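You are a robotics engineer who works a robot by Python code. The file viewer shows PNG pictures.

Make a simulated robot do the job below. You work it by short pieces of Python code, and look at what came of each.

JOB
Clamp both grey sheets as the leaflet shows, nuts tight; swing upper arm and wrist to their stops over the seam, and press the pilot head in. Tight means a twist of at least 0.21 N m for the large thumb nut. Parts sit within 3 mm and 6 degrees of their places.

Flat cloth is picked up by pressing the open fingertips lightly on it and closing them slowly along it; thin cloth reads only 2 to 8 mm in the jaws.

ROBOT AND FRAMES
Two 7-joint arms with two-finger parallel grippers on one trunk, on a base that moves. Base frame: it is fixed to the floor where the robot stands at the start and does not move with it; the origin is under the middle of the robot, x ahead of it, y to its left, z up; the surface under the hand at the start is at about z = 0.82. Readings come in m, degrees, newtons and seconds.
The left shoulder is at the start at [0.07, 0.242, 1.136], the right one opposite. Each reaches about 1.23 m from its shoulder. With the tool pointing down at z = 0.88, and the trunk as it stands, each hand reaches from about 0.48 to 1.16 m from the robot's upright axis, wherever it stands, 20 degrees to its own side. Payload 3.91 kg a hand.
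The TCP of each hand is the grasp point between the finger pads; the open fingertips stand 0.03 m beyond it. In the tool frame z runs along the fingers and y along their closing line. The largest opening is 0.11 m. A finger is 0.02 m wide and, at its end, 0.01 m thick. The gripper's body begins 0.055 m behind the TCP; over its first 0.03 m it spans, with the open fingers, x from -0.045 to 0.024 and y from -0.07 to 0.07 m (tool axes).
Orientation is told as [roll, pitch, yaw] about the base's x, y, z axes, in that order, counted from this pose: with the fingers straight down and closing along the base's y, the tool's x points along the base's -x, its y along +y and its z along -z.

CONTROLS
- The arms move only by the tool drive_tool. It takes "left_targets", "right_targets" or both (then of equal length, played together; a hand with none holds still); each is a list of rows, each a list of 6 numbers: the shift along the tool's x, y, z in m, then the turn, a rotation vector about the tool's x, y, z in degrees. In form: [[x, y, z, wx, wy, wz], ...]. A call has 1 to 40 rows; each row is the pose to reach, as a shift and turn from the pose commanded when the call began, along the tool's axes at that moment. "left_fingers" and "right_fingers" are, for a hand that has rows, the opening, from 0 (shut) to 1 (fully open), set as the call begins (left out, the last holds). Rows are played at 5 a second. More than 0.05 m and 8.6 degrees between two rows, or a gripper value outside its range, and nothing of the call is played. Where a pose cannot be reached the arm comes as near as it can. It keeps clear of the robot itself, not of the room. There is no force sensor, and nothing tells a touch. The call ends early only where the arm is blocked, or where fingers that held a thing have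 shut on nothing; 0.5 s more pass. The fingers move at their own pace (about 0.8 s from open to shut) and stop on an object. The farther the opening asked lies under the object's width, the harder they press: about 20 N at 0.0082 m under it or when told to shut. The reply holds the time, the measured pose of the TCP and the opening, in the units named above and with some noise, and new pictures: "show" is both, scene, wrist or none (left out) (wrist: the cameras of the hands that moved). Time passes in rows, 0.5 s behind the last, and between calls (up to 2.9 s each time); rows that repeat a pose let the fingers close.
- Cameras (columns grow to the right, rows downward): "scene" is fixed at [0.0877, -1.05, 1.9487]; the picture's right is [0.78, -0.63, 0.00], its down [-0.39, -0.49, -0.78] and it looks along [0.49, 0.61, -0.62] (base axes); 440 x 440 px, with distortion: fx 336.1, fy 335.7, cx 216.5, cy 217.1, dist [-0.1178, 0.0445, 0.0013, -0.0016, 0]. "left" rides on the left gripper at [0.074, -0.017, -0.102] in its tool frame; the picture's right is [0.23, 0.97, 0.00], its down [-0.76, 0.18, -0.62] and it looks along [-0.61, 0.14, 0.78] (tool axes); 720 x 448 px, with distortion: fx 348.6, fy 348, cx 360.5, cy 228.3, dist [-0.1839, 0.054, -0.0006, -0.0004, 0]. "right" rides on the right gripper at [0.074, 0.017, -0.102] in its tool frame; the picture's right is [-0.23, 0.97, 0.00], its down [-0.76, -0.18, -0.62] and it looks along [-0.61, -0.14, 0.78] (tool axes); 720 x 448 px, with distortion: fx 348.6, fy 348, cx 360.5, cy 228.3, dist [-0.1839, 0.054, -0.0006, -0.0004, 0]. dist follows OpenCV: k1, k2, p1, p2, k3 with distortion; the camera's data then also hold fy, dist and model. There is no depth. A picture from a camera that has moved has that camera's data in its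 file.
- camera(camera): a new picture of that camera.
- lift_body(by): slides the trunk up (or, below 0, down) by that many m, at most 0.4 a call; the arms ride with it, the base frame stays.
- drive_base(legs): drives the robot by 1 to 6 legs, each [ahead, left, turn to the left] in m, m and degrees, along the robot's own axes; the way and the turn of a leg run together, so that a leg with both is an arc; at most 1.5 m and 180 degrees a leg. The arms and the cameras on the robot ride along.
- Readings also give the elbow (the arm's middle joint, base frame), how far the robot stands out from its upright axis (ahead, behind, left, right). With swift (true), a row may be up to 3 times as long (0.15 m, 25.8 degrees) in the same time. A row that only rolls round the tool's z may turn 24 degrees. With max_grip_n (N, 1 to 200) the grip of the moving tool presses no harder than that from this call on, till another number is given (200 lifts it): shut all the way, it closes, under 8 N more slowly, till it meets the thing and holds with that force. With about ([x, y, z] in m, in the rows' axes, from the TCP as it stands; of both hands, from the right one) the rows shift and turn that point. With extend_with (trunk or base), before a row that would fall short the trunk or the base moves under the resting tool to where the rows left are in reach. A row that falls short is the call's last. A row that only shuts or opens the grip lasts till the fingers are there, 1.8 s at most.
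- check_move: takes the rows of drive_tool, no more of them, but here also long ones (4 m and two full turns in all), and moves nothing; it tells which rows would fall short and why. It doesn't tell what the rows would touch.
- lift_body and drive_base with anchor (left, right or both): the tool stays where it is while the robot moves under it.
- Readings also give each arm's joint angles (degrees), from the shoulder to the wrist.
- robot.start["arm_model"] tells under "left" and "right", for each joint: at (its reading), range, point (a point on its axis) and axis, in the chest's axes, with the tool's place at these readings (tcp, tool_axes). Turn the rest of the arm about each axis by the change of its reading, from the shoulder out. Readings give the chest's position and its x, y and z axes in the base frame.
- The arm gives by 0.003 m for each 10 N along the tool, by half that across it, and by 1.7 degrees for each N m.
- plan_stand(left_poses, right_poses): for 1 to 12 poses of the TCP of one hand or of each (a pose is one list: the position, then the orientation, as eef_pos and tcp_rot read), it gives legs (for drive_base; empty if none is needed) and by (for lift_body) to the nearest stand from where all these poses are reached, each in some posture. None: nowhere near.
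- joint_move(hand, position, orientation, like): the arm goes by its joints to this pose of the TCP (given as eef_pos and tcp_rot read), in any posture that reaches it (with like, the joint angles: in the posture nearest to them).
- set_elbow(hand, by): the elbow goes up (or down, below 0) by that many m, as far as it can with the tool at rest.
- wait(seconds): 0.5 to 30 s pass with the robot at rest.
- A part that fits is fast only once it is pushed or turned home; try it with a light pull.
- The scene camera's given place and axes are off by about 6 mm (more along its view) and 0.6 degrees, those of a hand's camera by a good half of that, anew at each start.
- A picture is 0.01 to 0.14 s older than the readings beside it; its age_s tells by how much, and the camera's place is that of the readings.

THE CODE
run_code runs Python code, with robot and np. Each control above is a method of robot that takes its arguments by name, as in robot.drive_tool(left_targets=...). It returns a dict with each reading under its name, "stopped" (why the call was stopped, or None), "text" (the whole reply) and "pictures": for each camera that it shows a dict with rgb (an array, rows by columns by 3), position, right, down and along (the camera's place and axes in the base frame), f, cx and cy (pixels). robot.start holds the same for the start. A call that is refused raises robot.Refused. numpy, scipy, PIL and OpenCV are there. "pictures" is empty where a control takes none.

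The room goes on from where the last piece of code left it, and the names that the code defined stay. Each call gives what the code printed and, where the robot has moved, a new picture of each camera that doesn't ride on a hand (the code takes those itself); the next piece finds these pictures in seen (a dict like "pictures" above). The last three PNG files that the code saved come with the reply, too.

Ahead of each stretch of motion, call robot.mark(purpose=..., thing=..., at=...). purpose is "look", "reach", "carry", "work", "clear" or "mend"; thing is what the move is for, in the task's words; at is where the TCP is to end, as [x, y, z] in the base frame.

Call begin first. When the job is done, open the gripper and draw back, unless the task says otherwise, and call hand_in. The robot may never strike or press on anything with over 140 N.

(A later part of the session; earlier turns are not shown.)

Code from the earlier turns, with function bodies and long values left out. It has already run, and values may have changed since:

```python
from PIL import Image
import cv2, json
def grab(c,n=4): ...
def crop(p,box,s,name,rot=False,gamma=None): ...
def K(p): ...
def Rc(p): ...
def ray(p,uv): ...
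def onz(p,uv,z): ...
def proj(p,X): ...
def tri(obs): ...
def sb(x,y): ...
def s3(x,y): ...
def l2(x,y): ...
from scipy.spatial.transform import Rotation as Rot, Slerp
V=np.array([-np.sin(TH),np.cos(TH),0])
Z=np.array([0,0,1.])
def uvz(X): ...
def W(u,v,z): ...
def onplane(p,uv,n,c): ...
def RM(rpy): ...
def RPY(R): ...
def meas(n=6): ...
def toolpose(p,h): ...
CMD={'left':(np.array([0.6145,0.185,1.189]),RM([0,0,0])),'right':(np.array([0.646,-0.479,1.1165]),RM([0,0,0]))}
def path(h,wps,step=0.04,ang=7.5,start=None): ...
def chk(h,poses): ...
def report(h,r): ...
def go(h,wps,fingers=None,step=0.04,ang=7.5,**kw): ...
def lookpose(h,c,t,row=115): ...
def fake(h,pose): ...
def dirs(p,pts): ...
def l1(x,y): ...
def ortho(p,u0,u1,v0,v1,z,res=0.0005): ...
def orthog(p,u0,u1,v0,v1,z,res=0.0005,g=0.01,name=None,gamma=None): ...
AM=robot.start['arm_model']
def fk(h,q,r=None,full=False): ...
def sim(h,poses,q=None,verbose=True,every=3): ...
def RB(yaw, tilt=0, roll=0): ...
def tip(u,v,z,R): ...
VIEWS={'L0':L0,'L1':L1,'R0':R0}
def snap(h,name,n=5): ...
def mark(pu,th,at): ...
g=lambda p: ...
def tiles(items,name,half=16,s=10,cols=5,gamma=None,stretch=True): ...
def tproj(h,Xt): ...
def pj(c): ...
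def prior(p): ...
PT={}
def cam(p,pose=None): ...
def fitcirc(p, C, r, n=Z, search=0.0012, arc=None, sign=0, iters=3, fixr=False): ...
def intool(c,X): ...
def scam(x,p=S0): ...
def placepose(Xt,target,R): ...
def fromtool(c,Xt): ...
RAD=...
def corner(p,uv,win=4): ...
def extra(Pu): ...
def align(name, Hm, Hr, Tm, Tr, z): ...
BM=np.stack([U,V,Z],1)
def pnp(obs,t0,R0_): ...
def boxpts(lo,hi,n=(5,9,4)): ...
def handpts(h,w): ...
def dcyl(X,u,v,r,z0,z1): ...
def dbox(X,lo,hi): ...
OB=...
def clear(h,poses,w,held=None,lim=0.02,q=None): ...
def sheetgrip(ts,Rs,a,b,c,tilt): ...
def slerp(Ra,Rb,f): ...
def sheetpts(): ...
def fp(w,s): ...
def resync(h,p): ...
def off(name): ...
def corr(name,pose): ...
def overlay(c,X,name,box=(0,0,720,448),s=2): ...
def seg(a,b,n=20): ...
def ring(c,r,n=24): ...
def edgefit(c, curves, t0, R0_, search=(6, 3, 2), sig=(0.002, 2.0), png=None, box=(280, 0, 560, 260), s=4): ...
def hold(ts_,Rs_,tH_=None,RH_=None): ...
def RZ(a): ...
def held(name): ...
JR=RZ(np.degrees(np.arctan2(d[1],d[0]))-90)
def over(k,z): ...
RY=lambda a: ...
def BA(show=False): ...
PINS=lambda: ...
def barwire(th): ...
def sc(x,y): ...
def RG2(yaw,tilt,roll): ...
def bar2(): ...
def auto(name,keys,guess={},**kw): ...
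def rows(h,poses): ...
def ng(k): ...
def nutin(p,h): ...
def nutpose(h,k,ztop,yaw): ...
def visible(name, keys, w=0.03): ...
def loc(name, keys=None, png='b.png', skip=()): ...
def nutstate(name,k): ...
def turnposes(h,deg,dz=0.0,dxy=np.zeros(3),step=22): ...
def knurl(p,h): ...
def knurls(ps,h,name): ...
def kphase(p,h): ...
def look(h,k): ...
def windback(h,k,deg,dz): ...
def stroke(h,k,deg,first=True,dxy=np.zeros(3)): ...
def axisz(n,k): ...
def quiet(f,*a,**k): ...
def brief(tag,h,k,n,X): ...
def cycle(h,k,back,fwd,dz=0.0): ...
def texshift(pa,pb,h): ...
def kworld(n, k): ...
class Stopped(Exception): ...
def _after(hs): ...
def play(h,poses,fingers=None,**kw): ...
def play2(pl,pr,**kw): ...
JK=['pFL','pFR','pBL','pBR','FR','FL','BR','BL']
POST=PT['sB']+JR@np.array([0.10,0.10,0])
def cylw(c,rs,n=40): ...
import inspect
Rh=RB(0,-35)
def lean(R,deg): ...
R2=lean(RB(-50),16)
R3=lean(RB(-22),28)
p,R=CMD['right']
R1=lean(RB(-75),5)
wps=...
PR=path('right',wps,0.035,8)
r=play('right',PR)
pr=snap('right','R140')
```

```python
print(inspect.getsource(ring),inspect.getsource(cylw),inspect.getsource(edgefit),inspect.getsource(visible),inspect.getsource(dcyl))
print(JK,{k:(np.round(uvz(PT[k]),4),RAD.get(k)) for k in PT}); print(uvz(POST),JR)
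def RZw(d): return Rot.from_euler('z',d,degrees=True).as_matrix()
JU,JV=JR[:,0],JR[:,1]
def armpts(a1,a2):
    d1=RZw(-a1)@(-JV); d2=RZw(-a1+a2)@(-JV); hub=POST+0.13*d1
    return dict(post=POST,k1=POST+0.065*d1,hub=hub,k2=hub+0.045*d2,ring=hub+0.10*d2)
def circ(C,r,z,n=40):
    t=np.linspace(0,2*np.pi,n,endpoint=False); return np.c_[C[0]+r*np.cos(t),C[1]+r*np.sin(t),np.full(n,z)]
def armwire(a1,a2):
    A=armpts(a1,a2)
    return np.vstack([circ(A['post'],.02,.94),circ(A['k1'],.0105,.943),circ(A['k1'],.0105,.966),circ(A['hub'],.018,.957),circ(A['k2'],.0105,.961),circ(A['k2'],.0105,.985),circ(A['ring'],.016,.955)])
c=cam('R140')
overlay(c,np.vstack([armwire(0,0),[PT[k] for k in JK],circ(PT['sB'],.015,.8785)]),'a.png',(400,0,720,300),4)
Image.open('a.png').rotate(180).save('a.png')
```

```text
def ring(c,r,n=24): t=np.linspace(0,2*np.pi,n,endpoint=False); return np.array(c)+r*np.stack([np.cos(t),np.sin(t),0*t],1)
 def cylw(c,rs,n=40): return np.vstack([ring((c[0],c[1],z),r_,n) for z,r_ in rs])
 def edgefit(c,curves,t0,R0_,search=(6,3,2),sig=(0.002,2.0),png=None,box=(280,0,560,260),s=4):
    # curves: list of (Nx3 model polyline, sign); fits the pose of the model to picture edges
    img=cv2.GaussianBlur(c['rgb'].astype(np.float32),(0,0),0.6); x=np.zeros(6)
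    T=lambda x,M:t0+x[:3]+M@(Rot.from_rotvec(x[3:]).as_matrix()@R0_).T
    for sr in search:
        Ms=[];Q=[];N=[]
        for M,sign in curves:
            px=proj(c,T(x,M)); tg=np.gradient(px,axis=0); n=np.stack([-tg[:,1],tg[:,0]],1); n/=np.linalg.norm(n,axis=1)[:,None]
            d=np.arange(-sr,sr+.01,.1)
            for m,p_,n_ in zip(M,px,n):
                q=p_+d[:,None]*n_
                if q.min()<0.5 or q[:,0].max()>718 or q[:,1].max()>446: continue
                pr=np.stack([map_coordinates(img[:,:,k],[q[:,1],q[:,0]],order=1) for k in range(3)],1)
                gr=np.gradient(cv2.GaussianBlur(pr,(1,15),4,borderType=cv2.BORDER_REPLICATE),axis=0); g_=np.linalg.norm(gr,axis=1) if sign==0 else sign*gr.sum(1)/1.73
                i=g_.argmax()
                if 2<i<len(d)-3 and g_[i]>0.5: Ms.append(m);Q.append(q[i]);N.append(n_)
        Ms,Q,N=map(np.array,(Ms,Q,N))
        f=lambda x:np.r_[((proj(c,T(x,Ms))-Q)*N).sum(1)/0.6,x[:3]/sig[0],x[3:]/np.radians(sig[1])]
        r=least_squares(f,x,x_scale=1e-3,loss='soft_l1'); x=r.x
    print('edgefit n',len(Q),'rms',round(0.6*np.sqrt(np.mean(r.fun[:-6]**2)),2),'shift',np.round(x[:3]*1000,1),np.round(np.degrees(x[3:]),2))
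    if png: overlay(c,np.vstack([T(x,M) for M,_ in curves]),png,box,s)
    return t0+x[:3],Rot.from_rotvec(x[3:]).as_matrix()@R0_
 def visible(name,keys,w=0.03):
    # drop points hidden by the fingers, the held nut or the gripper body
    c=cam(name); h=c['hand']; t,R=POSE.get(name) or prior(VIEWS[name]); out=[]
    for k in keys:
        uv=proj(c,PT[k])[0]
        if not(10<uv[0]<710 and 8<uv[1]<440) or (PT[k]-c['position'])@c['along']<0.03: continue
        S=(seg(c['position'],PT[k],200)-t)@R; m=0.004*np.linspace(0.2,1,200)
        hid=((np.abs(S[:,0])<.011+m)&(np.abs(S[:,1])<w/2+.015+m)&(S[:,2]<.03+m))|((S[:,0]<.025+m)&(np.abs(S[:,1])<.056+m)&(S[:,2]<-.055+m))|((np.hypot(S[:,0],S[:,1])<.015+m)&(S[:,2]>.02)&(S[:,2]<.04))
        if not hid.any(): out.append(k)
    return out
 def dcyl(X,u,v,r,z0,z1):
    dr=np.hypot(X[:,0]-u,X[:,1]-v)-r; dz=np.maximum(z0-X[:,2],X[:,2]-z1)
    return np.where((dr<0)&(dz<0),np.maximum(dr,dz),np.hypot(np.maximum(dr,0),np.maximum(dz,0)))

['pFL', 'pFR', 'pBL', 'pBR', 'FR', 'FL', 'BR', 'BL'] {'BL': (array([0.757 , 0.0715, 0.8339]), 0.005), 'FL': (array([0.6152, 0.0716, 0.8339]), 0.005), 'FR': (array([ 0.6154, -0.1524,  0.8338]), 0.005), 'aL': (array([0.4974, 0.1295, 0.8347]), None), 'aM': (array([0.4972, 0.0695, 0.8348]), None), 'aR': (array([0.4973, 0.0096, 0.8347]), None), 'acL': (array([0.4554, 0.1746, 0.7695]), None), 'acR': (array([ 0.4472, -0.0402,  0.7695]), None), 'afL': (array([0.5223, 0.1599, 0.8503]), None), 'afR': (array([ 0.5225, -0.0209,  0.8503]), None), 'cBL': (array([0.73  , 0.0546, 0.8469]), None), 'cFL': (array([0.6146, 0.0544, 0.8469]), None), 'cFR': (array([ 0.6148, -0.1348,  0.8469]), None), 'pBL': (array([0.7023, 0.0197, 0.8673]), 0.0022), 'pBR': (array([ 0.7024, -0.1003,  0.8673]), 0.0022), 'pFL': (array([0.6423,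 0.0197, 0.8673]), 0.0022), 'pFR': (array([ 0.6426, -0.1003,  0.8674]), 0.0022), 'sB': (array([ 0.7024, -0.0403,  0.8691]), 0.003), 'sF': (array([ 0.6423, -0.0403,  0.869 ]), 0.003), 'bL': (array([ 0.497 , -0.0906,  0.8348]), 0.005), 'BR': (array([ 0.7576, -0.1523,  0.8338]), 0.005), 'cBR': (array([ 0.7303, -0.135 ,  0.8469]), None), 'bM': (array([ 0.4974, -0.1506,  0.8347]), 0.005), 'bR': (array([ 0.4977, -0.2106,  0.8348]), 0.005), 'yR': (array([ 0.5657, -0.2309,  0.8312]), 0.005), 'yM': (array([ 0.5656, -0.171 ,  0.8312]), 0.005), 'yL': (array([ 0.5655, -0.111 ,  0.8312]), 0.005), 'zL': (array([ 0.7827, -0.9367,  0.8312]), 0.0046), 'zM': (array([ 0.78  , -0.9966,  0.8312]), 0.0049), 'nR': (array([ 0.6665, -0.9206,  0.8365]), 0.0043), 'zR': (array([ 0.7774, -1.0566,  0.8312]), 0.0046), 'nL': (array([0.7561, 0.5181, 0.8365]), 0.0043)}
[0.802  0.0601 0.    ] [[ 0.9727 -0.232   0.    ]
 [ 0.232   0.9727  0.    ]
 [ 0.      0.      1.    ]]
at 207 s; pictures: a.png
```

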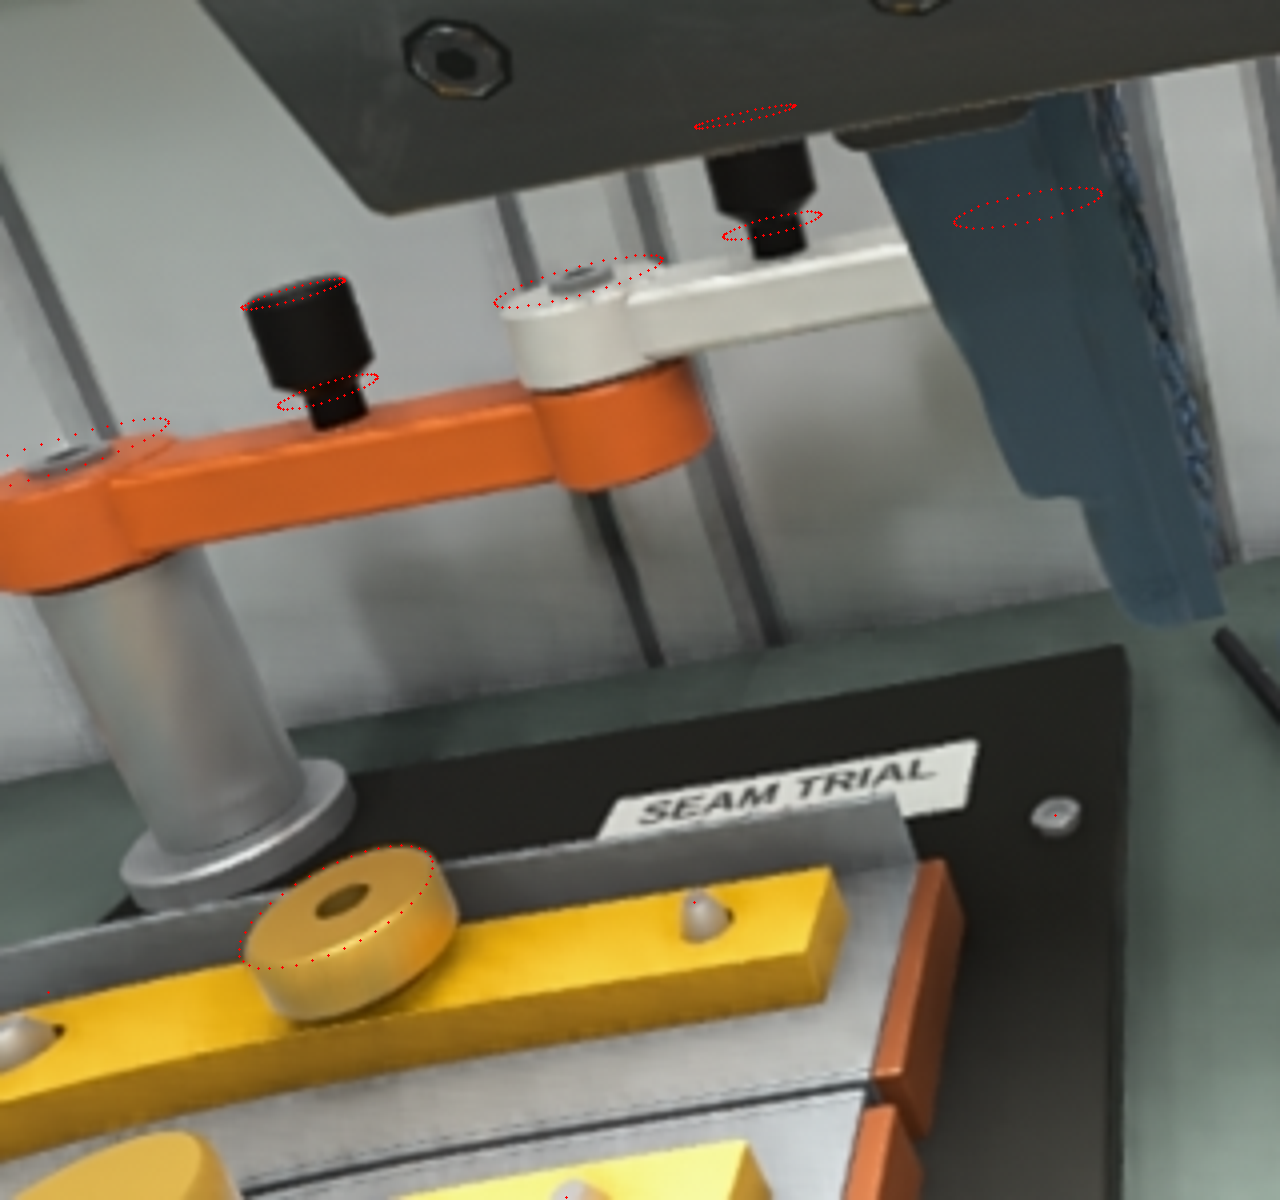

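```python
def dseg(X,a,b,r,z0,z1):
    a=np.array(a);b=np.array(b);d=b-a;t=np.clip((X[:,:2]-a)@d/(d@d),0,1)
    dr=np.linalg.norm(X[:,:2]-a-t[:,None]*d,axis=1)-r; dz=np.maximum(z0-X[:,2],X[:,2]-z1)
    return np.where((dr<0)&(dz<0),np.maximum(dr,dz),np.hypot(np.maximum(dr,0),np.maximum(dz,0)))
def setarm(a1,a2):
    A={k:(v@BM)[:2] for k,v in armpts(a1,a2).items()}
    OB['post']=(dcyl,(*A['post'],.02,.83,.940)); OB['link1']=(dseg,(A['post'],A['hub'],.012,.917,.937)); OB['knob1']=(dcyl,(*A['k1'],.0105,.93,.968))
    OB['hub']=(dcyl,(*A['hub'],.018,.917,.957)); OB['link2']=(dseg,(A['hub'],A['ring'],.011,.937,.955)); OB['knob2']=(dcyl,(*A['k2'],.0105,.95,.986)); OB['ring']=(dcyl,(*A['ring'],.017,.935,.956))
def gp(C,z,R,d=0.018): return (np.array([C[0],C[1],z])-d*R[:,2],R)
def swing1(y0,tl,a): return gp(armpts(a,0)['k1'],0.957,RB(y0-a,tl))
def swing2(y0,tl,a): return gp(armpts(90,a)['k2'],0.975,RB(y0+a,tl))
def back(P,d): return (P[0]-d*P[1][:,2],P[1])
for y0,tl in [(180,50),(195,50),(180,58),(195,58),(205,58)]:
    print('==',y0,tl); setarm(0,0)
    G=swing1(y0,tl,0); pre=back(G,0.055)
    P1=path('left',[tip(0.68,0.09,0.965,RB((125+y0)/2+5,(35+tl)/2+4)),pre,G],0.04,8)
    q=clear('left',P1,0.04,lim=0.03)
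    for a in (30,60,90):
        setarm(a,0); q=sim('left',[swing1(y0,tl,b) for b in np.linspace(a-30,a,6)],q,False); q=clear('left',[swing1(y0,tl,a)],0.022,lim=0.04,q=q)
```

```text
== 180 50
clear: camera-shelf -7@7, camera-leaf -2@8, fing-link1 5@10, fing-knob1 10@10, fing-post 15@10, fing-hub 17@10, fing-link2 24@10 | n 11 q [  82.   47.  -87.  122. -146.   89.   89.] elbow [0.591 0.493 1.09 ]
clear: fing-knob1 1@0, fing-link1 5@0, camera-shelf 22@0, fing-post 24@0, fing-hub 25@0, fing-link2 32@0, camera-leaf 34@0 | n 1 q [  83.   57.  -88.  127. -139.   62.   65.] elbow [0.535 0.574 1.102]
clear: fing-knob1 1@0, fing-link1 5@0, camera-shelf 22@0, fing-post 24@0, fing-hub 25@0, forearm-shelf 28@0, neck-shelf 28@0, fing-link2 32@0, camera-leaf 34@0 | n 1 q [  87.   66.  -93.  125. -110.   38.   21.] elbow [0.482 0.63  1.126]
clear: fing-knob1 1@0, fing-link1 5@0, forearm-shelf 17@0, camera-shelf 22@0, fing-post 24@0, fing-hub 25@0, neck-shelf 27@0, forearm-leaf 29@0, fing-link2 32@0, camera-leaf 34@0, neck-leaf 39@0 | n 1 q [ 84.  68. -89. 116. -63.  45. -42.] elbow [0.468 0.641 1.115]
== 195 50
clear: camera-shelf -7@8, camera-leaf -2@9, fing-link1 5@11, fing-knob1 10@11, fing-hub 11@11, fing-post 16@11, fing-link2 18@11, upper-shelf 27@9, forearm-shelf 29@10 | n 12 q [  83.   42.  -88.  119. -145.  102.   99.] elbow [0.612 0.453 1.089]
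clear: fing-knob1 1@0, fing-link1 5@0, fing-hub 20@0, camera-shelf 22@0, fing-post 24@0, fing-link2 27@0, camera-leaf 34@0 | n 1 q [  83.   53.  -89.  128. -145.   77.   79.] elbow [0.56  0.542 1.1  ]
clear: fing-knob1 1@0, fing-link1 5@0, fing-hub 20@0, camera-shelf 22@0, fing-post 24@0, fing-link2 27@0, camera-leaf 34@0 | n 1 q [  85.   64.  -91.  129. -129.   48.   47.] elbow [0.493 0.62  1.118]
clear: fing-knob1 1@0, fing-link1 5@0, fing-hub 20@0, forearm-shelf 20@0, camera-shelf 22@0, fing-post 24@0, fing-link2 27@0, neck-shelf 27@0, forearm-leaf 33@0, camera-leaf 34@0, neck-leaf 39@0 | n 1 q [ 88.  69. -94. 121. -81.  37. -16.] elbow [0.456 0.652 1.13 ]
== 180 58
clear: camera-shelf 2@8, fing-link1 5@10, fing-knob1 10@10, camera-leaf 14@8, fing-post 16@10, fing-hub 16@10, fing-link2 24@10 | n 11 q [  80.   47.  -88.  124. -156.   90.   90.] elbow [0.588 0.494 1.074]
clear: fing-knob1 1@0, fing-link1 5@0, fing-post 24@0, fing-hub 25@0, camera-shelf 31@0, fing-link2 32@0 | n 1 q [  81.   59.  -89.  129. -151.   59.   71.] elbow [0.526 0.583 1.092]
clear: fing-knob1 1@0, fing-link1 5@0, fing-post 24@0, fing-hub 25@0, camera-shelf 31@0, fing-link2 32@0 | n 1 q [  90.   67. -100.  126. -119.   27.   27.] elbow [0.471 0.64  1.135]
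clear: fing-knob1 1@0, fing-link1 5@0, fing-post 24@0, fing-hub 25@0, camera-shelf 31@0, fing-link2 32@0, forearm-shelf 34@0 | n 1 q [ 85.  69. -93. 116. -52.  38. -53.] elbow [0.459 0.649 1.119]
== 195 58
clear: camera-shelf 2@9, fing-link1 5@11, fing-knob1 10@11, fing-hub 11@11, camera-leaf 14@9, fing-post 15@11, fing-link2 18@11 | n 12 q [  81.   42.  -88.  120. -155.  104.   99.] elbow [0.612 0.45  1.074]
clear: fing-knob1 1@0, fing-link1 5@0, fing-hub 20@0, fing-post 24@0, fing-link2 27@0, camera-shelf 31@0 | n 1 q [  82.   54.  -90.  129. -156.   76.   83.] elbow [0.555 0.547 1.089]
clear: fing-knob1 1@0, fing-link1 5@0, fing-hub 20@0, fing-post 24@0, fing-link2 27@0, camera-shelf 31@0 | n 1 q [  85.   66.  -94.  130. -142.   41.   56.] elbow [0.481 0.63  1.116]
clear: fing-knob1 1@0, fing-link1 5@0, fing-hub 20@0, fing-post 24@0, fing-link2 27@0, camera-shelf 31@0, forearm-shelf 39@0 | n 1 q [  94.   71. -103.  122.  -73.   25.  -25.] elbow [0.446 0.66  1.145]
== 205 58
clear: upper-shelf -10@10, forearm-shelf -7@10, upper-leaf 0@10, camera-shelf 2@10, forearm-leaf 3@10, fing-link1 5@12, fing-hub 8@12, fing-knob1 10@12, camera-leaf 14@10, fing-link2 15@12, fing-post 17@12 | n 13 q [  89.   38.  -98.  117. -147.  109.  112.] elbow [0.63  0.417 1.13 ]
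clear: fing-knob1 1@0, fing-link1 5@0, fing-hub 16@0, fing-link2 24@0, fing-post 24@0, camera-shelf 31@0, body-hub 35@0, body-knob2 37@0, body-link2 39@0 | n 1 q [  91.   50. -101.  129. -154.   84.   96.] elbow [0.581 0.514 1.143]
clear: fing-knob1 1@0, fing-link1 5@0, fing-hub 16@0, fing-link2 24@0, fing-post 24@0, camera-shelf 31@0, body-hub 35@0, body-knob2 37@0, body-link2 39@0 | n 1 q [  94.   63. -105.  132. -151.   50.   73.] elbow [0.502 0.612 1.151]
clear: fing-knob1 1@0, fing-link1 5@0, fing-hub 16@0, fing-link2 24@0, fing-post 24@0, camera-shelf 31@0, body-hub 35@0, body-knob2 37@0, body-link2 39@0 | n 1 q [ 114.   68. -127.  125. -102.   15.   12.] elbow [0.451 0.65  1.213]
at 207 s; pictures: none, as the robot has not moved
```

```python
def hback(P,d,dz=0.0):
    z=P[1][:,2].copy(); z[2]=0; z/=np.linalg.norm(z); return (P[0]-d*z+Z*dz,P[1])
y0,tl=178,55
setarm(0,0); G=swing1(y0,tl,0); pre=hback(G,0.045,0.002)
P1=path('left',[tip(0.685,0.075,0.945,RB(158,49)),pre],0.04,8)
q=clear('left',P1,0.042,lim=0.035); chk('left',P1+[G]+[swing1(y0,tl,b) for b in np.arange(7.5,91,7.5)])
q=clear('left',path('left',[G],0.015,start=pre),0.042,lim=0.035,q=q)
for a in (30,60,90):
    setarm(a,0); q=sim('left',[swing1(y0,tl,b) for b in np.linspace(a-30,a,6)],q,False); q=clear('left',[swing1(y0,tl,a)],0.022,lim=0.04,q=q)
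q90=q.copy()
for y2,t2 in [(90,50),(105,50),(90,45)]:
    print('==',y2,t2); setarm(90,0); E=swing1(y0,tl,90); G2=swing2(y2,t2,0)
    P=path('left',[hback(E,0.04,0.003),hback(G2,0.04,0.0),G2],0.02,8,start=E)
    q=clear('left',P,0.042,lim=0.035,q=q90)
    for a in (30,60,90):
        setarm(90,a); q=sim('left',[swing2(y2,t2,b) for b in np.linspace(a-30,a,6)],q,False); q=clear('left',[swing2(y2,t2,a)],0.022,lim=0.04,q=q)
setarm(0,0)
```

```text
clear: camera-shelf 25@6, fing-knob1 26@7, fing-link1 27@7, fing-hub 29@7, fing-post 30@7 | n 8 q [  80.   48.  -87.  129. -153.   92.   90.] elbow [0.583 0.503 1.075]
every row is in reach
clear: fing-link1 5@3, fing-knob1 11@3, fing-post 14@2, fing-hub 16@3, fing-link2 23@3, camera-shelf 25@0 | n 4 q [  80.   48.  -87.  123. -153.   88.   88.] elbow [0.586 0.499 1.076]
clear: fing-knob1 1@0, fing-link1 5@0, fing-post 24@0, fing-hub 25@0, camera-shelf 27@0, fing-link2 32@0, camera-leaf 39@0 | n 1 q [  81.   59.  -88.  128. -146.   58.   66.] elbow [0.525 0.584 1.093]
clear: fing-knob1 1@0, fing-link1 5@0, fing-post 24@0, fing-hub 25@0, camera-shelf 27@0, fing-link2 32@0, camera-leaf 39@0 | n 1 q [  89.   67.  -96.  125. -111.   31.   19.] elbow [0.474 0.637 1.13 ]
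clear: fing-knob1 1@0, fing-link1 5@0, fing-post 24@0, fing-hub 25@0, camera-shelf 27@0, forearm-shelf 28@0, fing-link2 32@0, camera-leaf 39@0 | n 1 q [ 83.  68. -89. 115. -55.  43. -50.] elbow [0.464 0.644 1.113]
== 90 50
clear: fing-hub 3@10, fing-link2 5@10, fing-link1 6@0, camera-shelf 7@7, fing-ring 8@10, fing-knob2 11@10, fing-knob1 11@0, fing-post 15@0, camera-leaf 19@7, forearm-shelf 20@6, neck-shelf 20@6, forearm-leaf 33@6, neck-leaf 33@6 | n 11 q [ 88.  74. -92. 130. -70.  42. -31.] elbow [0.423 0.675 1.131]
clear: fing-knob2 1@0, fing-link2 5@0, fing-hub 7@0, fing-ring 17@0, fing-link1 26@0, camera-shelf 32@0 | n 1 q [  88.   71.  -93.  139. -118.   42.   33.] elbow [0.442 0.662 1.131]
clear: fing-knob2 1@0, fing-link2 5@0, fing-hub 7@0, fing-ring 17@0, fing-link1 26@0, camera-shelf 39@0 | n 1 q [  85.   61.  -89.  142. -142.   70.   73.] elbow [0.512 0.601 1.114]
clear: fing-knob2 1@0, fing-link2 5@0, fing-hub 7@0, fing-ring 17@0, fing-link1 26@0 | n 1 q [  84.   49.  -89.  138. -144.  100.   97.] elbow [0.582 0.51  1.103]
== 105 50
clear: fing-hub 3@11, fing-link2 5@10, fing-link1 6@0, fing-ring 7@10, fing-knob2 8@7, camera-shelf 9@7, fing-knob1 11@0, fing-post 15@0, camera-leaf 21@7, forearm-shelf 25@3, neck-shelf 26@5 | n 12 q [ 89.  75. -94. 136. -92.  37.  -2.] elbow [0.413 0.682 1.135]
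clear: fing-knob2 1@0, fing-link2 5@0, fing-hub 7@0, fing-ring 19@0, fing-link1 26@0 | n 1 q [  86.   68.  -91.  143. -134.   55.   56.] elbow [0.462 0.647 1.123]
clear: fing-knob2 1@0, fing-link2 5@0, fing-hub 7@0, fing-ring 19@0, fing-link1 26@0 | n 1 q [  84.   55.  -89.  142. -145.   87.   87.] elbow [0.548 0.56  1.108]
clear: fing-knob2 1@0, fing-link2 5@0, fing-hub 7@0, fing-ring 19@0, fing-link1 26@0, camera-shelf 38@0 | n 1 q [  83.   44.  -88.  135. -141.  113.  108.] elbow [0.606 0.466 1.095]
== 90 45
clear: fing-hub 2@10, camera-shelf 4@7, fing-link2 4@10, fing-link1 6@0, fing-ring 8@10, fing-knob2 11@10, fing-knob1 11@0, forearm-shelf 11@6, neck-shelf 11@6, fing-post 15@0, camera-leaf 16@7, forearm-leaf 24@6, neck-leaf 24@6 | n 11 q [ 90.  72. -92. 131. -74.  46. -26.] elbow [0.434 0.668 1.137]
clear: fing-knob2 1@0, fing-link2 4@0, fing-hub 7@0, fing-ring 17@0, camera-shelf 24@0, fing-link1 25@0, camera-leaf 34@0 | n 1 q [  91.   70.  -94.  138. -113.   47.   31.] elbow [0.454 0.653 1.14 ]
clear: fing-knob2 1@0, fing-link2 4@0, fing-hub 7@0, fing-ring 17@0, fing-link1 25@0, camera-shelf 29@0 | n 1 q [  89.   60.  -91.  141. -135.   71.   71.] elbow [0.519 0.595 1.131]
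clear: fing-knob2 1@0, fing-link2 4@0, fing-hub 7@0, fing-ring 17@0, fing-link1 25@0, camera-shelf 30@0 | n 1 q [  88.   49.  -91.  137. -137.   97.   98.] elbow [0.582 0.512 1.127]
at 207 s; pictures: scene
```

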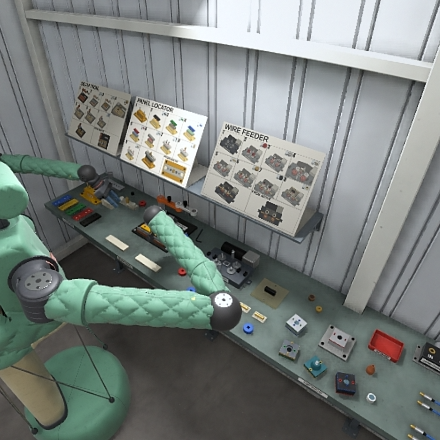

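```python
mark('reach','upper arm (its knob)',G[0])
r=play('left',P1,fingers=0.38)
pl=snap('left','L140'); c=cam('L140')
overlay(c,np.vstack([armwire(0,0),[PT[k] for k in JK]]),'a.png')
pr=snap('right','R141'); crop(pr,(360,0,720,448),2.5,'b.png',rot=True)
```

```text
t 209.9 stopped None uvz [ 0.7427 -0.0046  0.9691] rot [0.1, 55.2, -168.5] err mm [ 0.1 -1.8 -0.2] deg [-0.02 -0.21  0.22] w 0.0422 q [79.9, 48.8, -86.2, 130.3, -153.2, 92.9, 90.5] elbow [0.5815 0.5056 1.0775] chest z 1.1403
L140 cam-derived minus cmd mm [ 0.5 -0.7  0.1] [-0.18 -0.05  0.14]
R141 cam-derived minus cmd mm [-2.2  0.9  2.5] [ 0.01 -0.13 -0.  ]
at 210 s; pictures: scene, a.png, b.png
```

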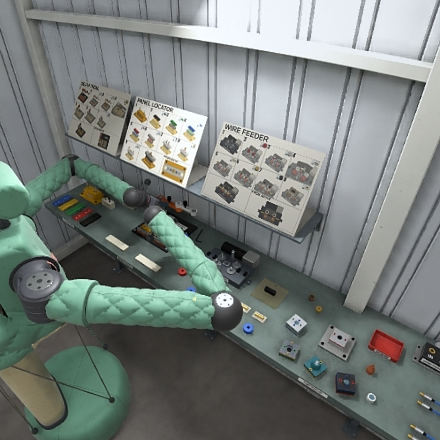

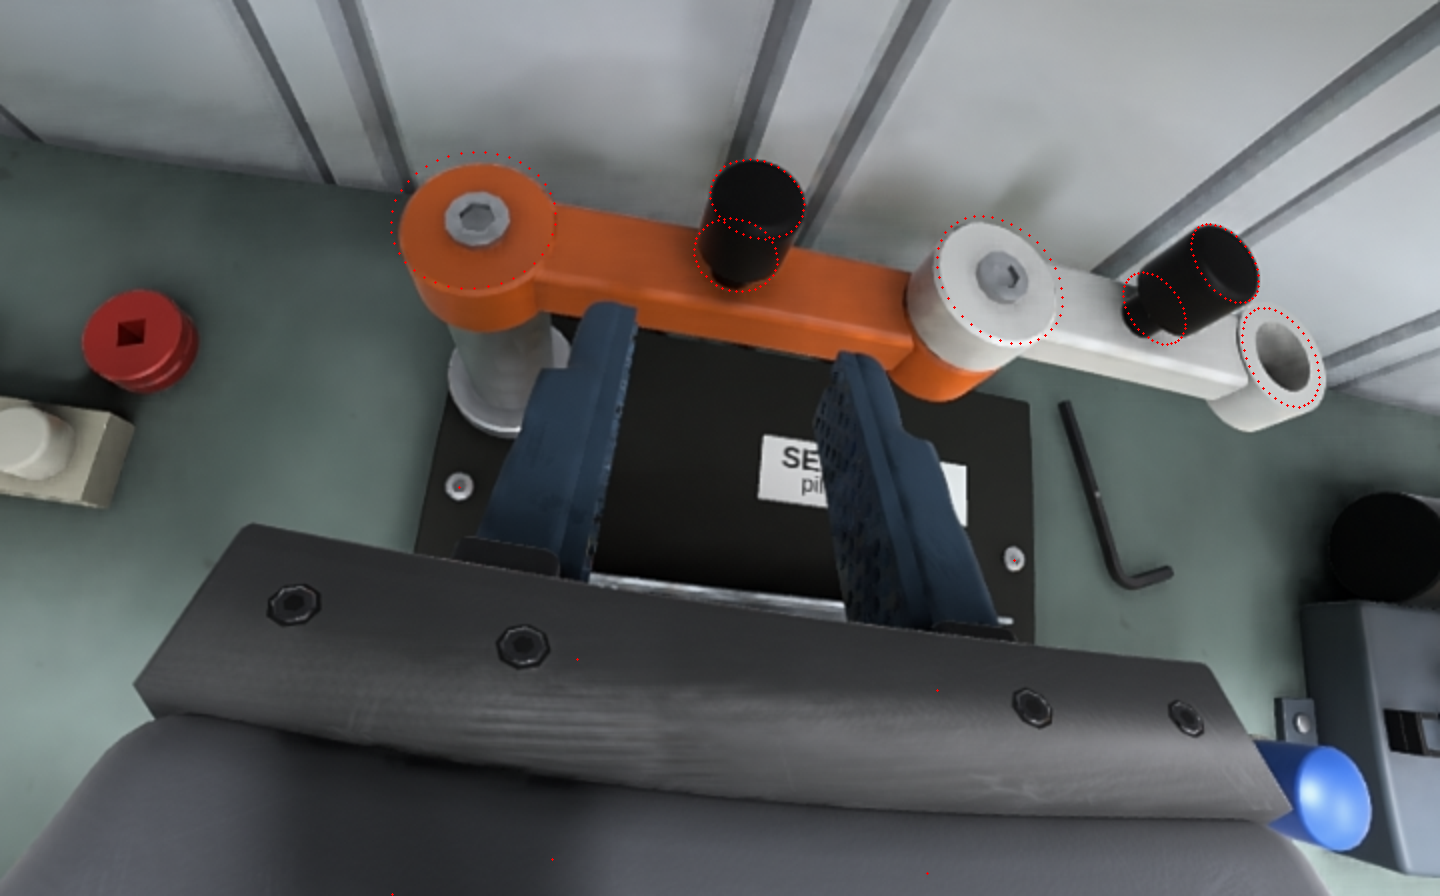

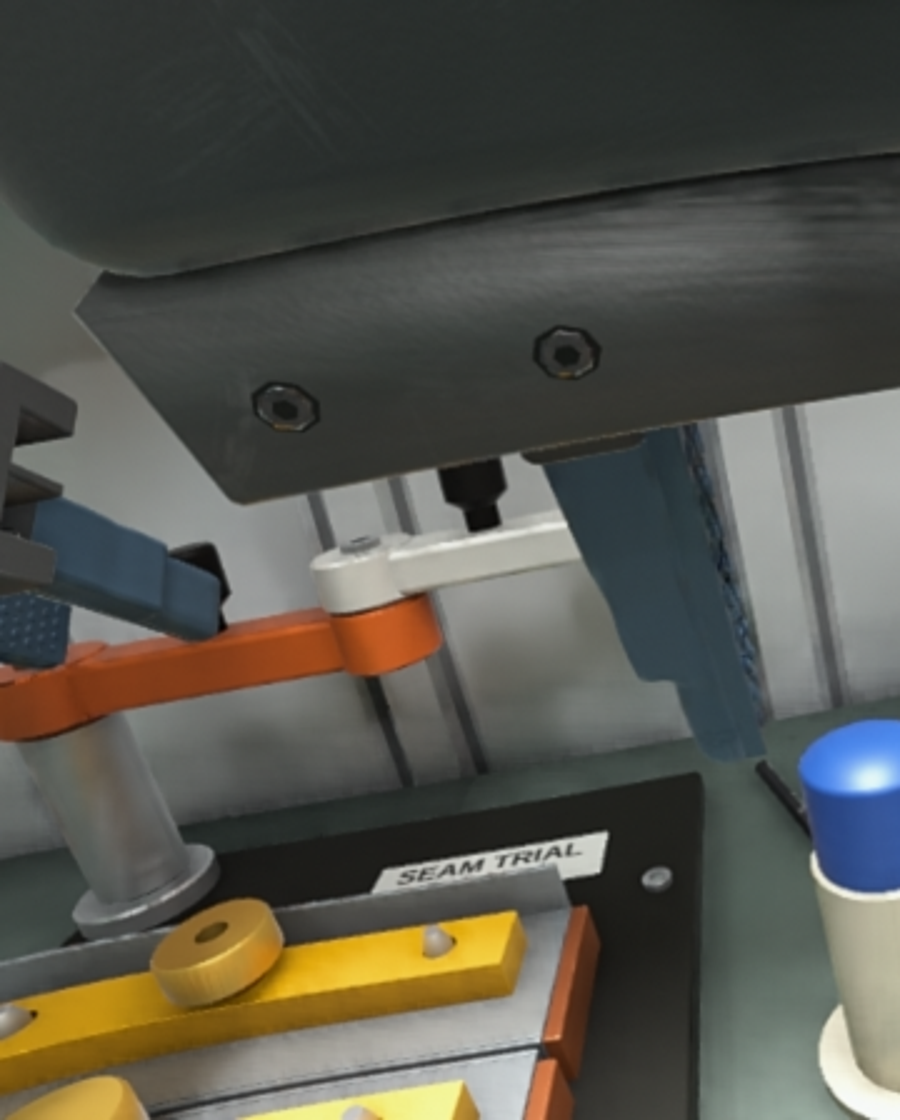

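```python
loc('L140',keys=['BL','BR'],png=None); print('off',uvz(off('L140'))*1000)
c=cam('L140'); A=armpts(0,0); its=[]
for k,z,r_ in [('post',.9375,.019),('post',.940,.0075),('k1',.966,.0105),('hub',.955,.017),('hub',.957,.007),('k2',.984,.0105),('ring',.955,.016),('ring',.955,.0105)]:
    C,rr,e=fitcirc(c,A[k]+Z*z,r_,search=0.0016); print(k,uvz(C),round(rr,4),'d',np.round(uvz(C-A[k]-Z*z)*1000,1))
G=corr('L140',swing1(y0,tl,0))
r=go('left',[G],step=0.016)
r=play('left',[CMD['left']],fingers=0,max_grip_n=200)
pl=snap('left','L141'); c=cam('L141')
overlay(c,np.vstack([armwire(0,0),[PT[k] for k in JK]]),'a.png')
```

```text
L140 loc ['BL', 'BR'] max res px 0.02
off [-0.2639 -1.0511  0.0589]
post [0.8014 0.0594 0.9375] 0.0188 d [-0.6 -0.7  0. ]
post [0.8014 0.0592 0.94  ] 0.0078 d [-0.6 -0.9  0. ]
k1 [ 0.802  -0.0053  0.966 ] 0.0104 d [-0.3 -0.4  0. ]
hub [ 0.8026 -0.0705  0.955 ] 0.0168 d [ 0.1 -0.6  0. ]
hub [ 0.8018 -0.0704  0.957 ] 0.0078 d [-0.7 -0.6  0. ]
k2 [ 0.8034 -0.1167  0.984 ] 0.0105 d [ 0.8 -1.8  0. ]
ring [ 0.8027 -0.1708  0.955 ] 0.018 d [-0.2 -0.9  0. ]
ring [ 0.8027 -0.1708  0.955 ] 0.0113 d [-0.1 -0.9  0. ]
t 211.7 stopped None uvz [ 0.7862 -0.0035  0.9689] rot [0.1, 55.2, -168.6] err mm [-1.6 -0.2  1.6] deg [-0.11 -0.29  0.25] w 0.0422 q [80.5, 48.7, -86.1, 125.3, -152.6, 88.6, 88.1] elbow [0.5803 0.5011 1.0815] chest z 1.14
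t 212.2 stopped None uvz [ 0.7869 -0.0048  0.9701] rot [0.3, 55.0, -168.6] err mm [-0.9 -1.5  2.8] deg [-0.26 -0.11  0.09] w 0.0214 q [80.5, 48.6, -86.0, 125.3, -152.5, 88.5, 88.1] elbow [0.5825 0.503  1.082 ] chest z 1.1399
L141 cam-derived minus cmd mm [-2.  -1.8  1.6] [-0.37  0.07  0.08]
at 212 s; pictures: scene, a.png
```

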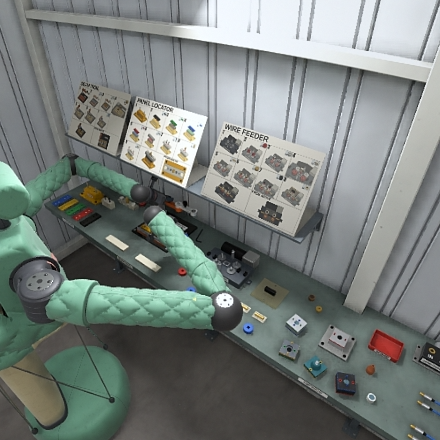

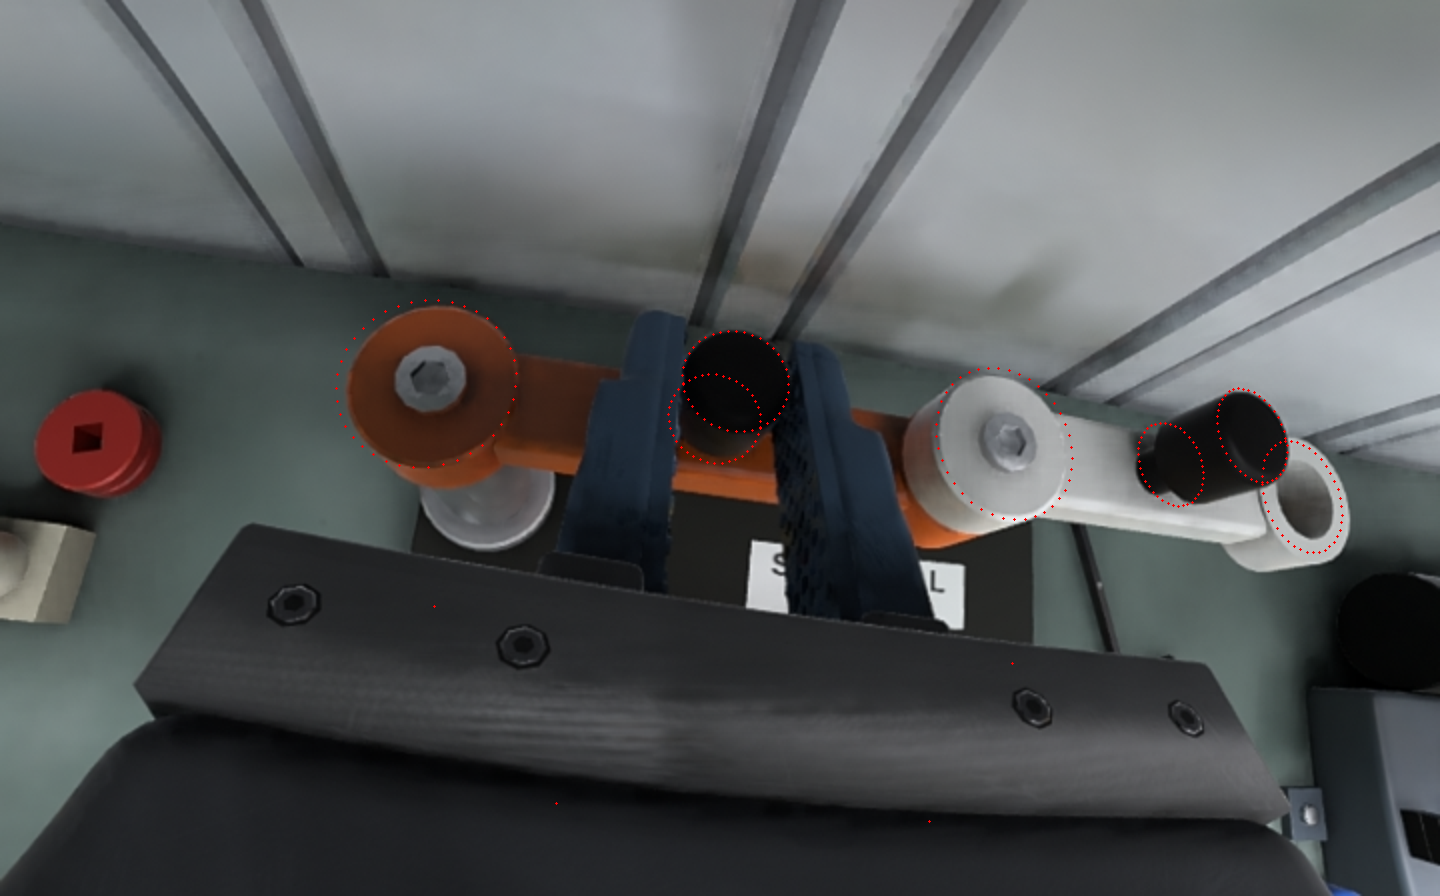

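```python
POST=W(0.8018,0.0597,0)
def about(P,C,deg):
    Rz=RZw(deg); return (C+Rz@(P[0]-C),Rz@P[1])
S0=CMD['left']; C1=POST+V*0.001
angs=[2,6,12,19,26,33,40,47,54,61,68,74,79,83,86.5,89,91,92.5]
PS=[about(S0,C1,-a) for a in angs]
mark('work','upper arm',PS[-1][0])
r=play('left',PS)
pl=snap('left','L142'); c=cam('L142')
overlay(c,np.vstack([armwire(90,0),[PT[k] for k in JK]]),'a.png')
pr=snap('right','R142'); crop(pr,(0,0,720,448),2,'b.png',rot=True)
```

```text
t 216.5 stopped None uvz [0.7384 0.0762 0.9697] rot [-0.7, 55.7, 98.2] err mm [-0.  -1.3  2.4] deg [-0.71 -0.4   0.21] w 0.0215 q [84.4, 69.1, -90.2, 115.4, -52.1, 43.8, -55.0] elbow [0.4577 0.6471 1.1214] chest z 1.1416
L142 cam-derived minus cmd mm [-0.2 -0.4  3.6] [-0.62 -0.34  0.13]
R142 cam-derived minus cmd mm [-2.3  0.1  0.9] [ 0.01 -0.25  0.06]
at 216 s; pictures: scene, a.png, b.png
```

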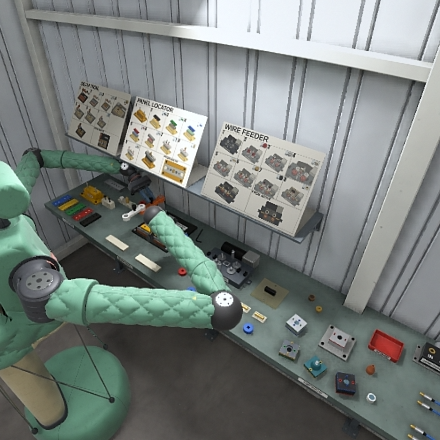

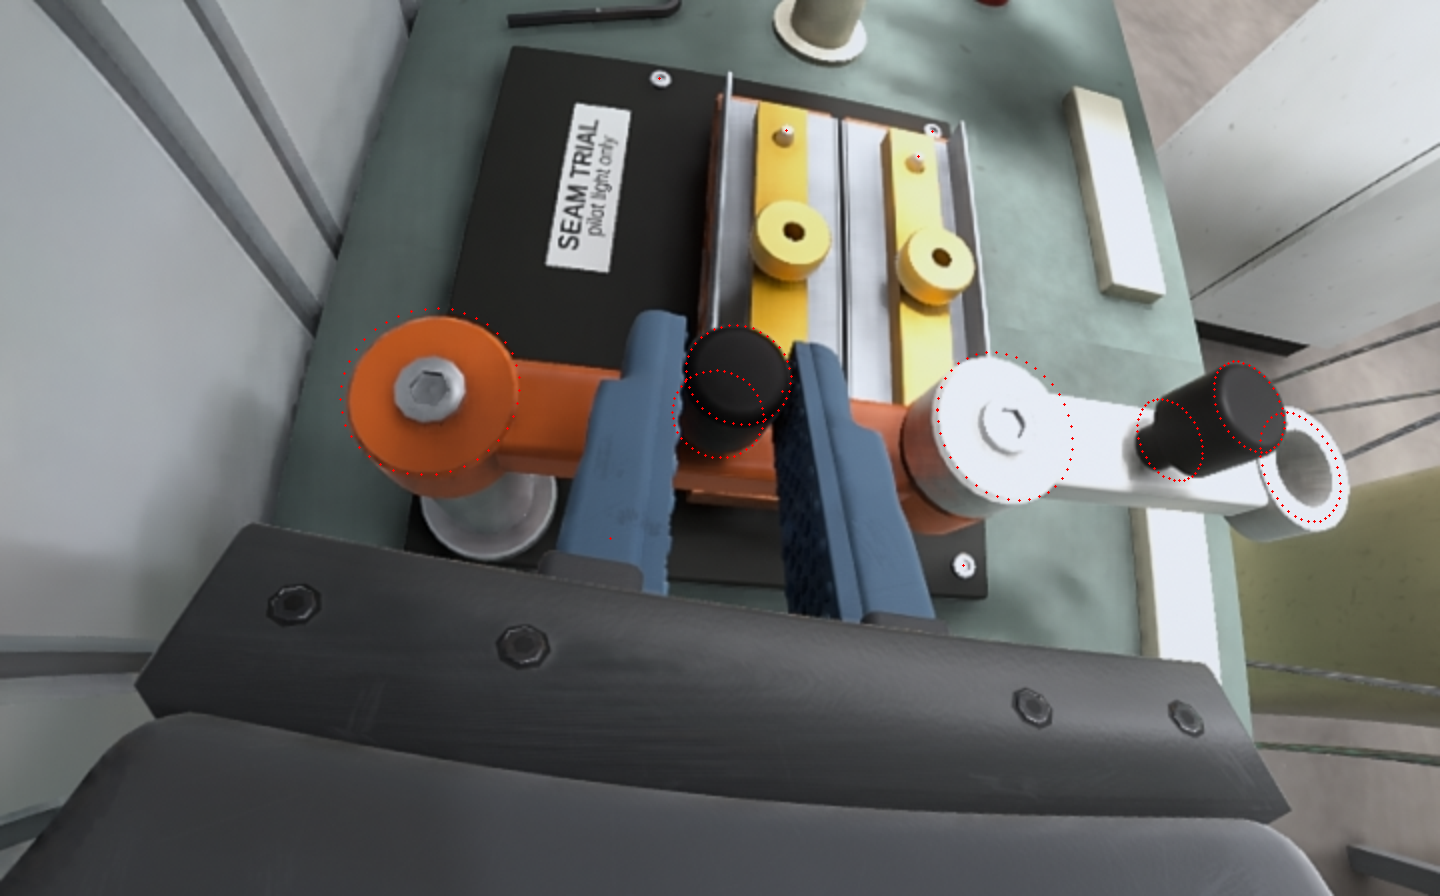

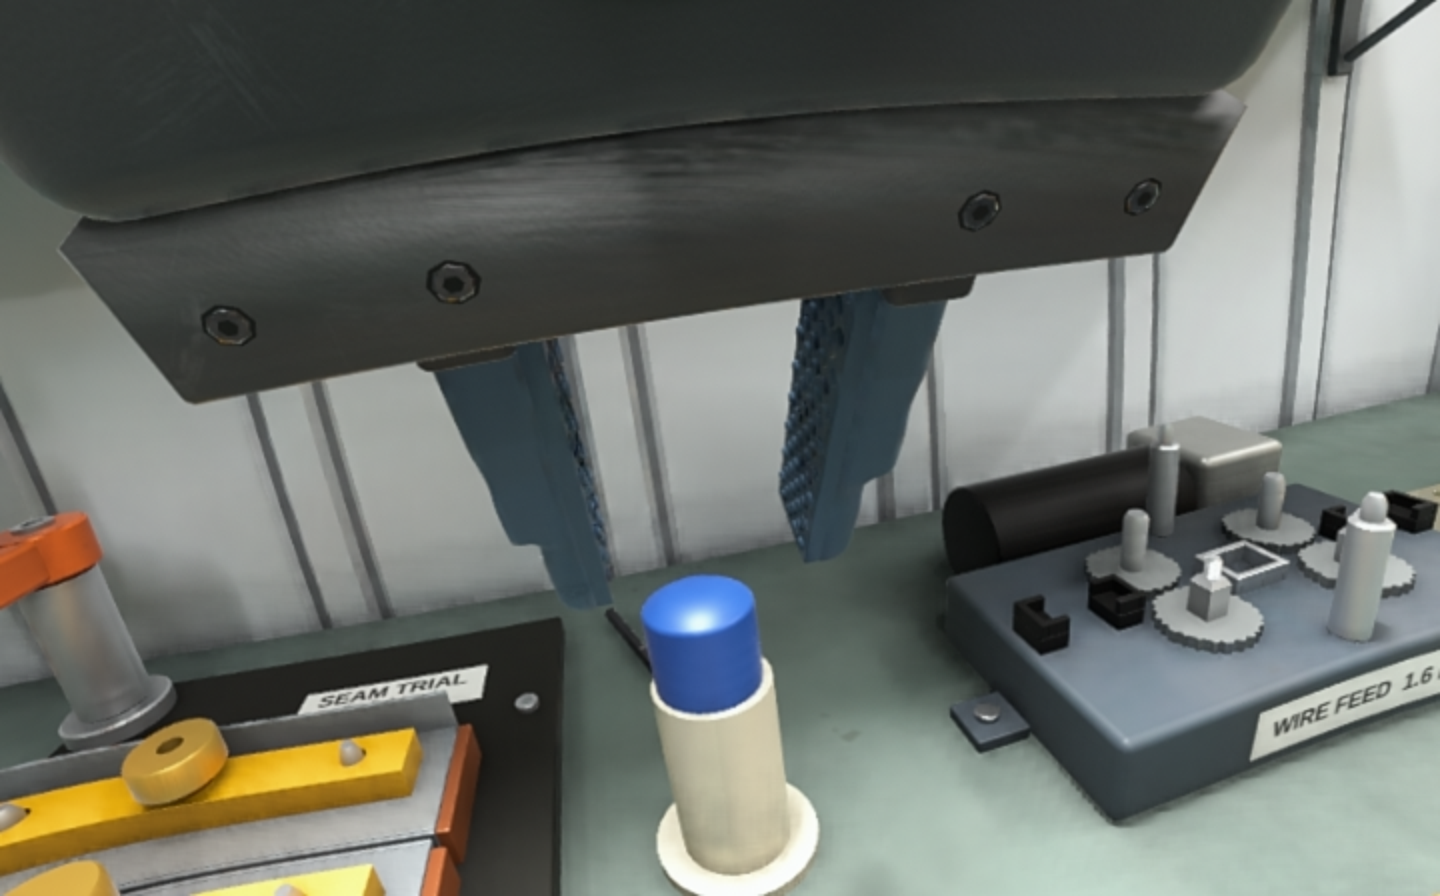

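```python
def measarm(name,a1,a2,items=None,png='b.png'):
    c=cam(name); A=armpts(a1,a2); out={}; its=[]
    for k,z,r_ in items or [('post',.9375,.019),('post',.940,.0078),('k1',.966,.0105),('hub',.955,.017),('hub',.957,.0078),('k2',.985,.0105),('ring',.955,.018),('ring',.955,.0113)]:
        try: C,rr,e=fitcirc(c,A[k]+Z*z,r_,search=0.0016)
        except Exception as ex: print(k,'fail'); continue
        print(k,uvz(C),round(rr,4),'d',np.round(uvz(C-A[k]-Z*z)*1000,1)); out.setdefault(k,[]).append(C); its.append(e)
    out={k:np.mean(v,0) for k,v in out.items()}
    an=lambda d:np.degrees(np.arctan2(-d@JU,-d@JV))
    p_=out.get('post',POST)
    if 'hub' in out: print('a1',round(an(out['hub']-p_),2))
    if 'hub' in out and 'ring' in out: print('a2',round(an(out['hub']-p_)-an(out['ring']-out['hub']),2))
    if png:
        a=np.array(Image.fromarray(c['rgb']).resize((1440,896),Image.BICUBIC))
        for q in np.vstack(its): cv2.circle(a,(int((q[0]+.5)*2),int((q[1]+.5)*2)),1,(255,0,0),-1)
        Image.fromarray(a).save(png)
    return out
loc('L142',keys=['FL','FR','BR','pFR','pBR'],png=None); print('off',uvz(off('L142'))*1000)
M=measarm('L142',90,0,png=None)
setarm(90,0); OB['hub']=(dcyl,(*OB['hub'][1][:2],.017,.917,.9555))
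E=CMD['left']
y2,t2=92,55
G2=swing2(y2,t2,0); G2=(G2[0]-Z*0.001,G2[1])
pre2=hback(G2,0.036,0)
mid=(0.5*(hback(E,0.046)[0]+hback(G2,0.05)[0])-Z*0.008,slerp(E[1],G2[1],0.5))
PT2=path('left',[(*hback(E,0.034,0.0),0.018),mid,pre2],0.03,8)
q=clear('left',PT2,0.034,lim=0.035)
q=clear('left',path('left',[G2],0.012,start=pre2),0.034,lim=0.035,q=q)
chk('left',PT2+[G2]+[swing2(y2,t2,a) for a in np.arange(7,94,7)]); sim('left',[swing2(y2,t2,a) for a in np.arange(7,94,7)],q)
```

```text
L142 loc ['FL', 'FR', 'BR', 'pFR', 'pBR'] max res px 0.27
off [ 0.1991 -0.5376  2.0833]
post [0.8017 0.0598 0.9375] 0.0191 d [-0.1  0.1  0. ]
post [0.8021 0.0601 0.94  ] 0.0078 d [0.3 0.4 0. ]
k1 [0.7374 0.0602 0.966 ] 0.0108 d [0.6 0.8 0. ]
hub [0.6715 0.0597 0.955 ] 0.0174 d [-0.3  0.5  0. ]
hub [0.6716 0.059  0.957 ] 0.0071 d [-0.2 -0.2  0. ]
k2 [0.6261 0.0591 0.985 ] 0.0097 d [-0.7  0.   0. ]
ring [0.5714 0.0593 0.955 ] 0.0183 d [-0.4  0.4  0. ]
ring [0.5715 0.0594 0.955 ] 0.0112 d [-0.3  0.6  0. ]
a1 89.97
a2 -0.24
clear: fing-link1 5@0, fing-knob1 7@0, fing-knob2 14@5, fing-hub 15@2, camera-shelf 15@5, fing-link2 19@6, fing-post 19@0, fing-ring 23@6, forearm-shelf 26@0, camera-leaf 27@5 | n 7 q [ 87.  79. -92. 131. -63.  38. -39.] elbow [0.378 0.702 1.13 ]
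clear: fing-hub 4@2, fing-link2 4@1, fing-knob2 7@2, fing-ring 12@2, camera-shelf 15@2, fing-link1 23@2, camera-leaf 27@2 | n 3 q [ 87.  75. -93. 131. -68.  36. -33.] elbow [0.411 0.683 1.13 ]
every row is in reach
2 q [  89.   74.  -95.  138. -111.   32.   20.] elbow [0.419 0.678 1.133] wrist [0.563 0.2   1.094] res 0.0
5 q [  83.   69.  -90.  143. -141.   51.   58.] elbow [0.46  0.648 1.114] wrist [0.52  0.152 1.094] res 0.0001
8 q [  82.   60.  -88.  144. -151.   75.   79.] elbow [0.52  0.591 1.097] wrist [0.497 0.091 1.094] res 0.0
11 q [  81.   51.  -88.  140. -152.   98.   94.] elbow [0.574 0.521 1.085] wrist [0.497 0.026 1.094] res 0.0001
12 q [  81.   48.  -87.  139. -151.  105.   98.] elbow [0.588 0.498 1.081] wrist [0.503 0.005 1.094] res 0.0
at 216 s; pictures: scene
```

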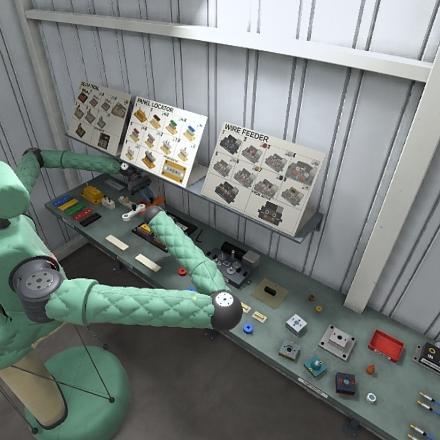

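```python
y2,t2=95,52
G2=swing2(y2,t2,0); G2=(G2[0]-Z*0.001,G2[1])
pre2=hback(G2,0.036,0)
mid=(0.5*(hback(E,0.046)[0]+hback(G2,0.05)[0])-Z*0.008,RB(90,55))
PT2=path('left',[(*hback(E,0.034,0.0),0.018),mid,pre2],0.03,8)
q=clear('left',PT2,0.034,lim=0.035)
mark('clear','upper arm',PT2[1][0])
r=play('left',[CMD['left']],fingers=0.31); assert r['left_width']>0.031
mark('reach','wrist (its knob)',G2[0])
r=play('left',PT2)
pl=snap('left','L143'); c=cam('L143')
overlay(c,np.vstack([armwire(90,0),[PT[k] for k in JK]]),'a.png')
```

```text
clear: fing-link1 5@0, fing-knob1 7@0, camera-shelf 13@6, fing-knob2 13@6, fing-hub 14@3, fing-link2 18@7, fing-post 19@0, fing-ring 21@7, camera-leaf 25@6, forearm-shelf 26@0 | n 8 q [ 88.  79. -94. 133. -70.  38. -30.] elbow [0.379 0.701 1.134]
t 217.3 stopped None uvz [0.7361 0.0779 0.9688] rot [-0.6, 55.1, 98.2] err mm [-2.3  0.4  1.5] deg [-0.12 -0.26  0.12] w 0.0336 q [84.7, 69.1, -90.4, 115.6, -52.8, 44.1, -54.3] elbow [0.4569 0.6458 1.1221] chest z 1.1425
t 219.4 stopped None uvz [0.6191 0.1105 0.9867] rot [0.1, 52.2, 108.4] err mm [-3.3  1.4  1.6] deg [-0.21 -0.    0.12] w 0.0336 q [85.8, 80.4, -90.3, 133.7, -70.7, 38.7, -29.8] elbow [0.3696 0.7037 1.1346] chest z 1.1415
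L143 cam-derived minus cmd mm [-0.4  1.2 -0.1] [-0.08  0.03  0.07]
at 219 s; pictures: scene, a.png
```

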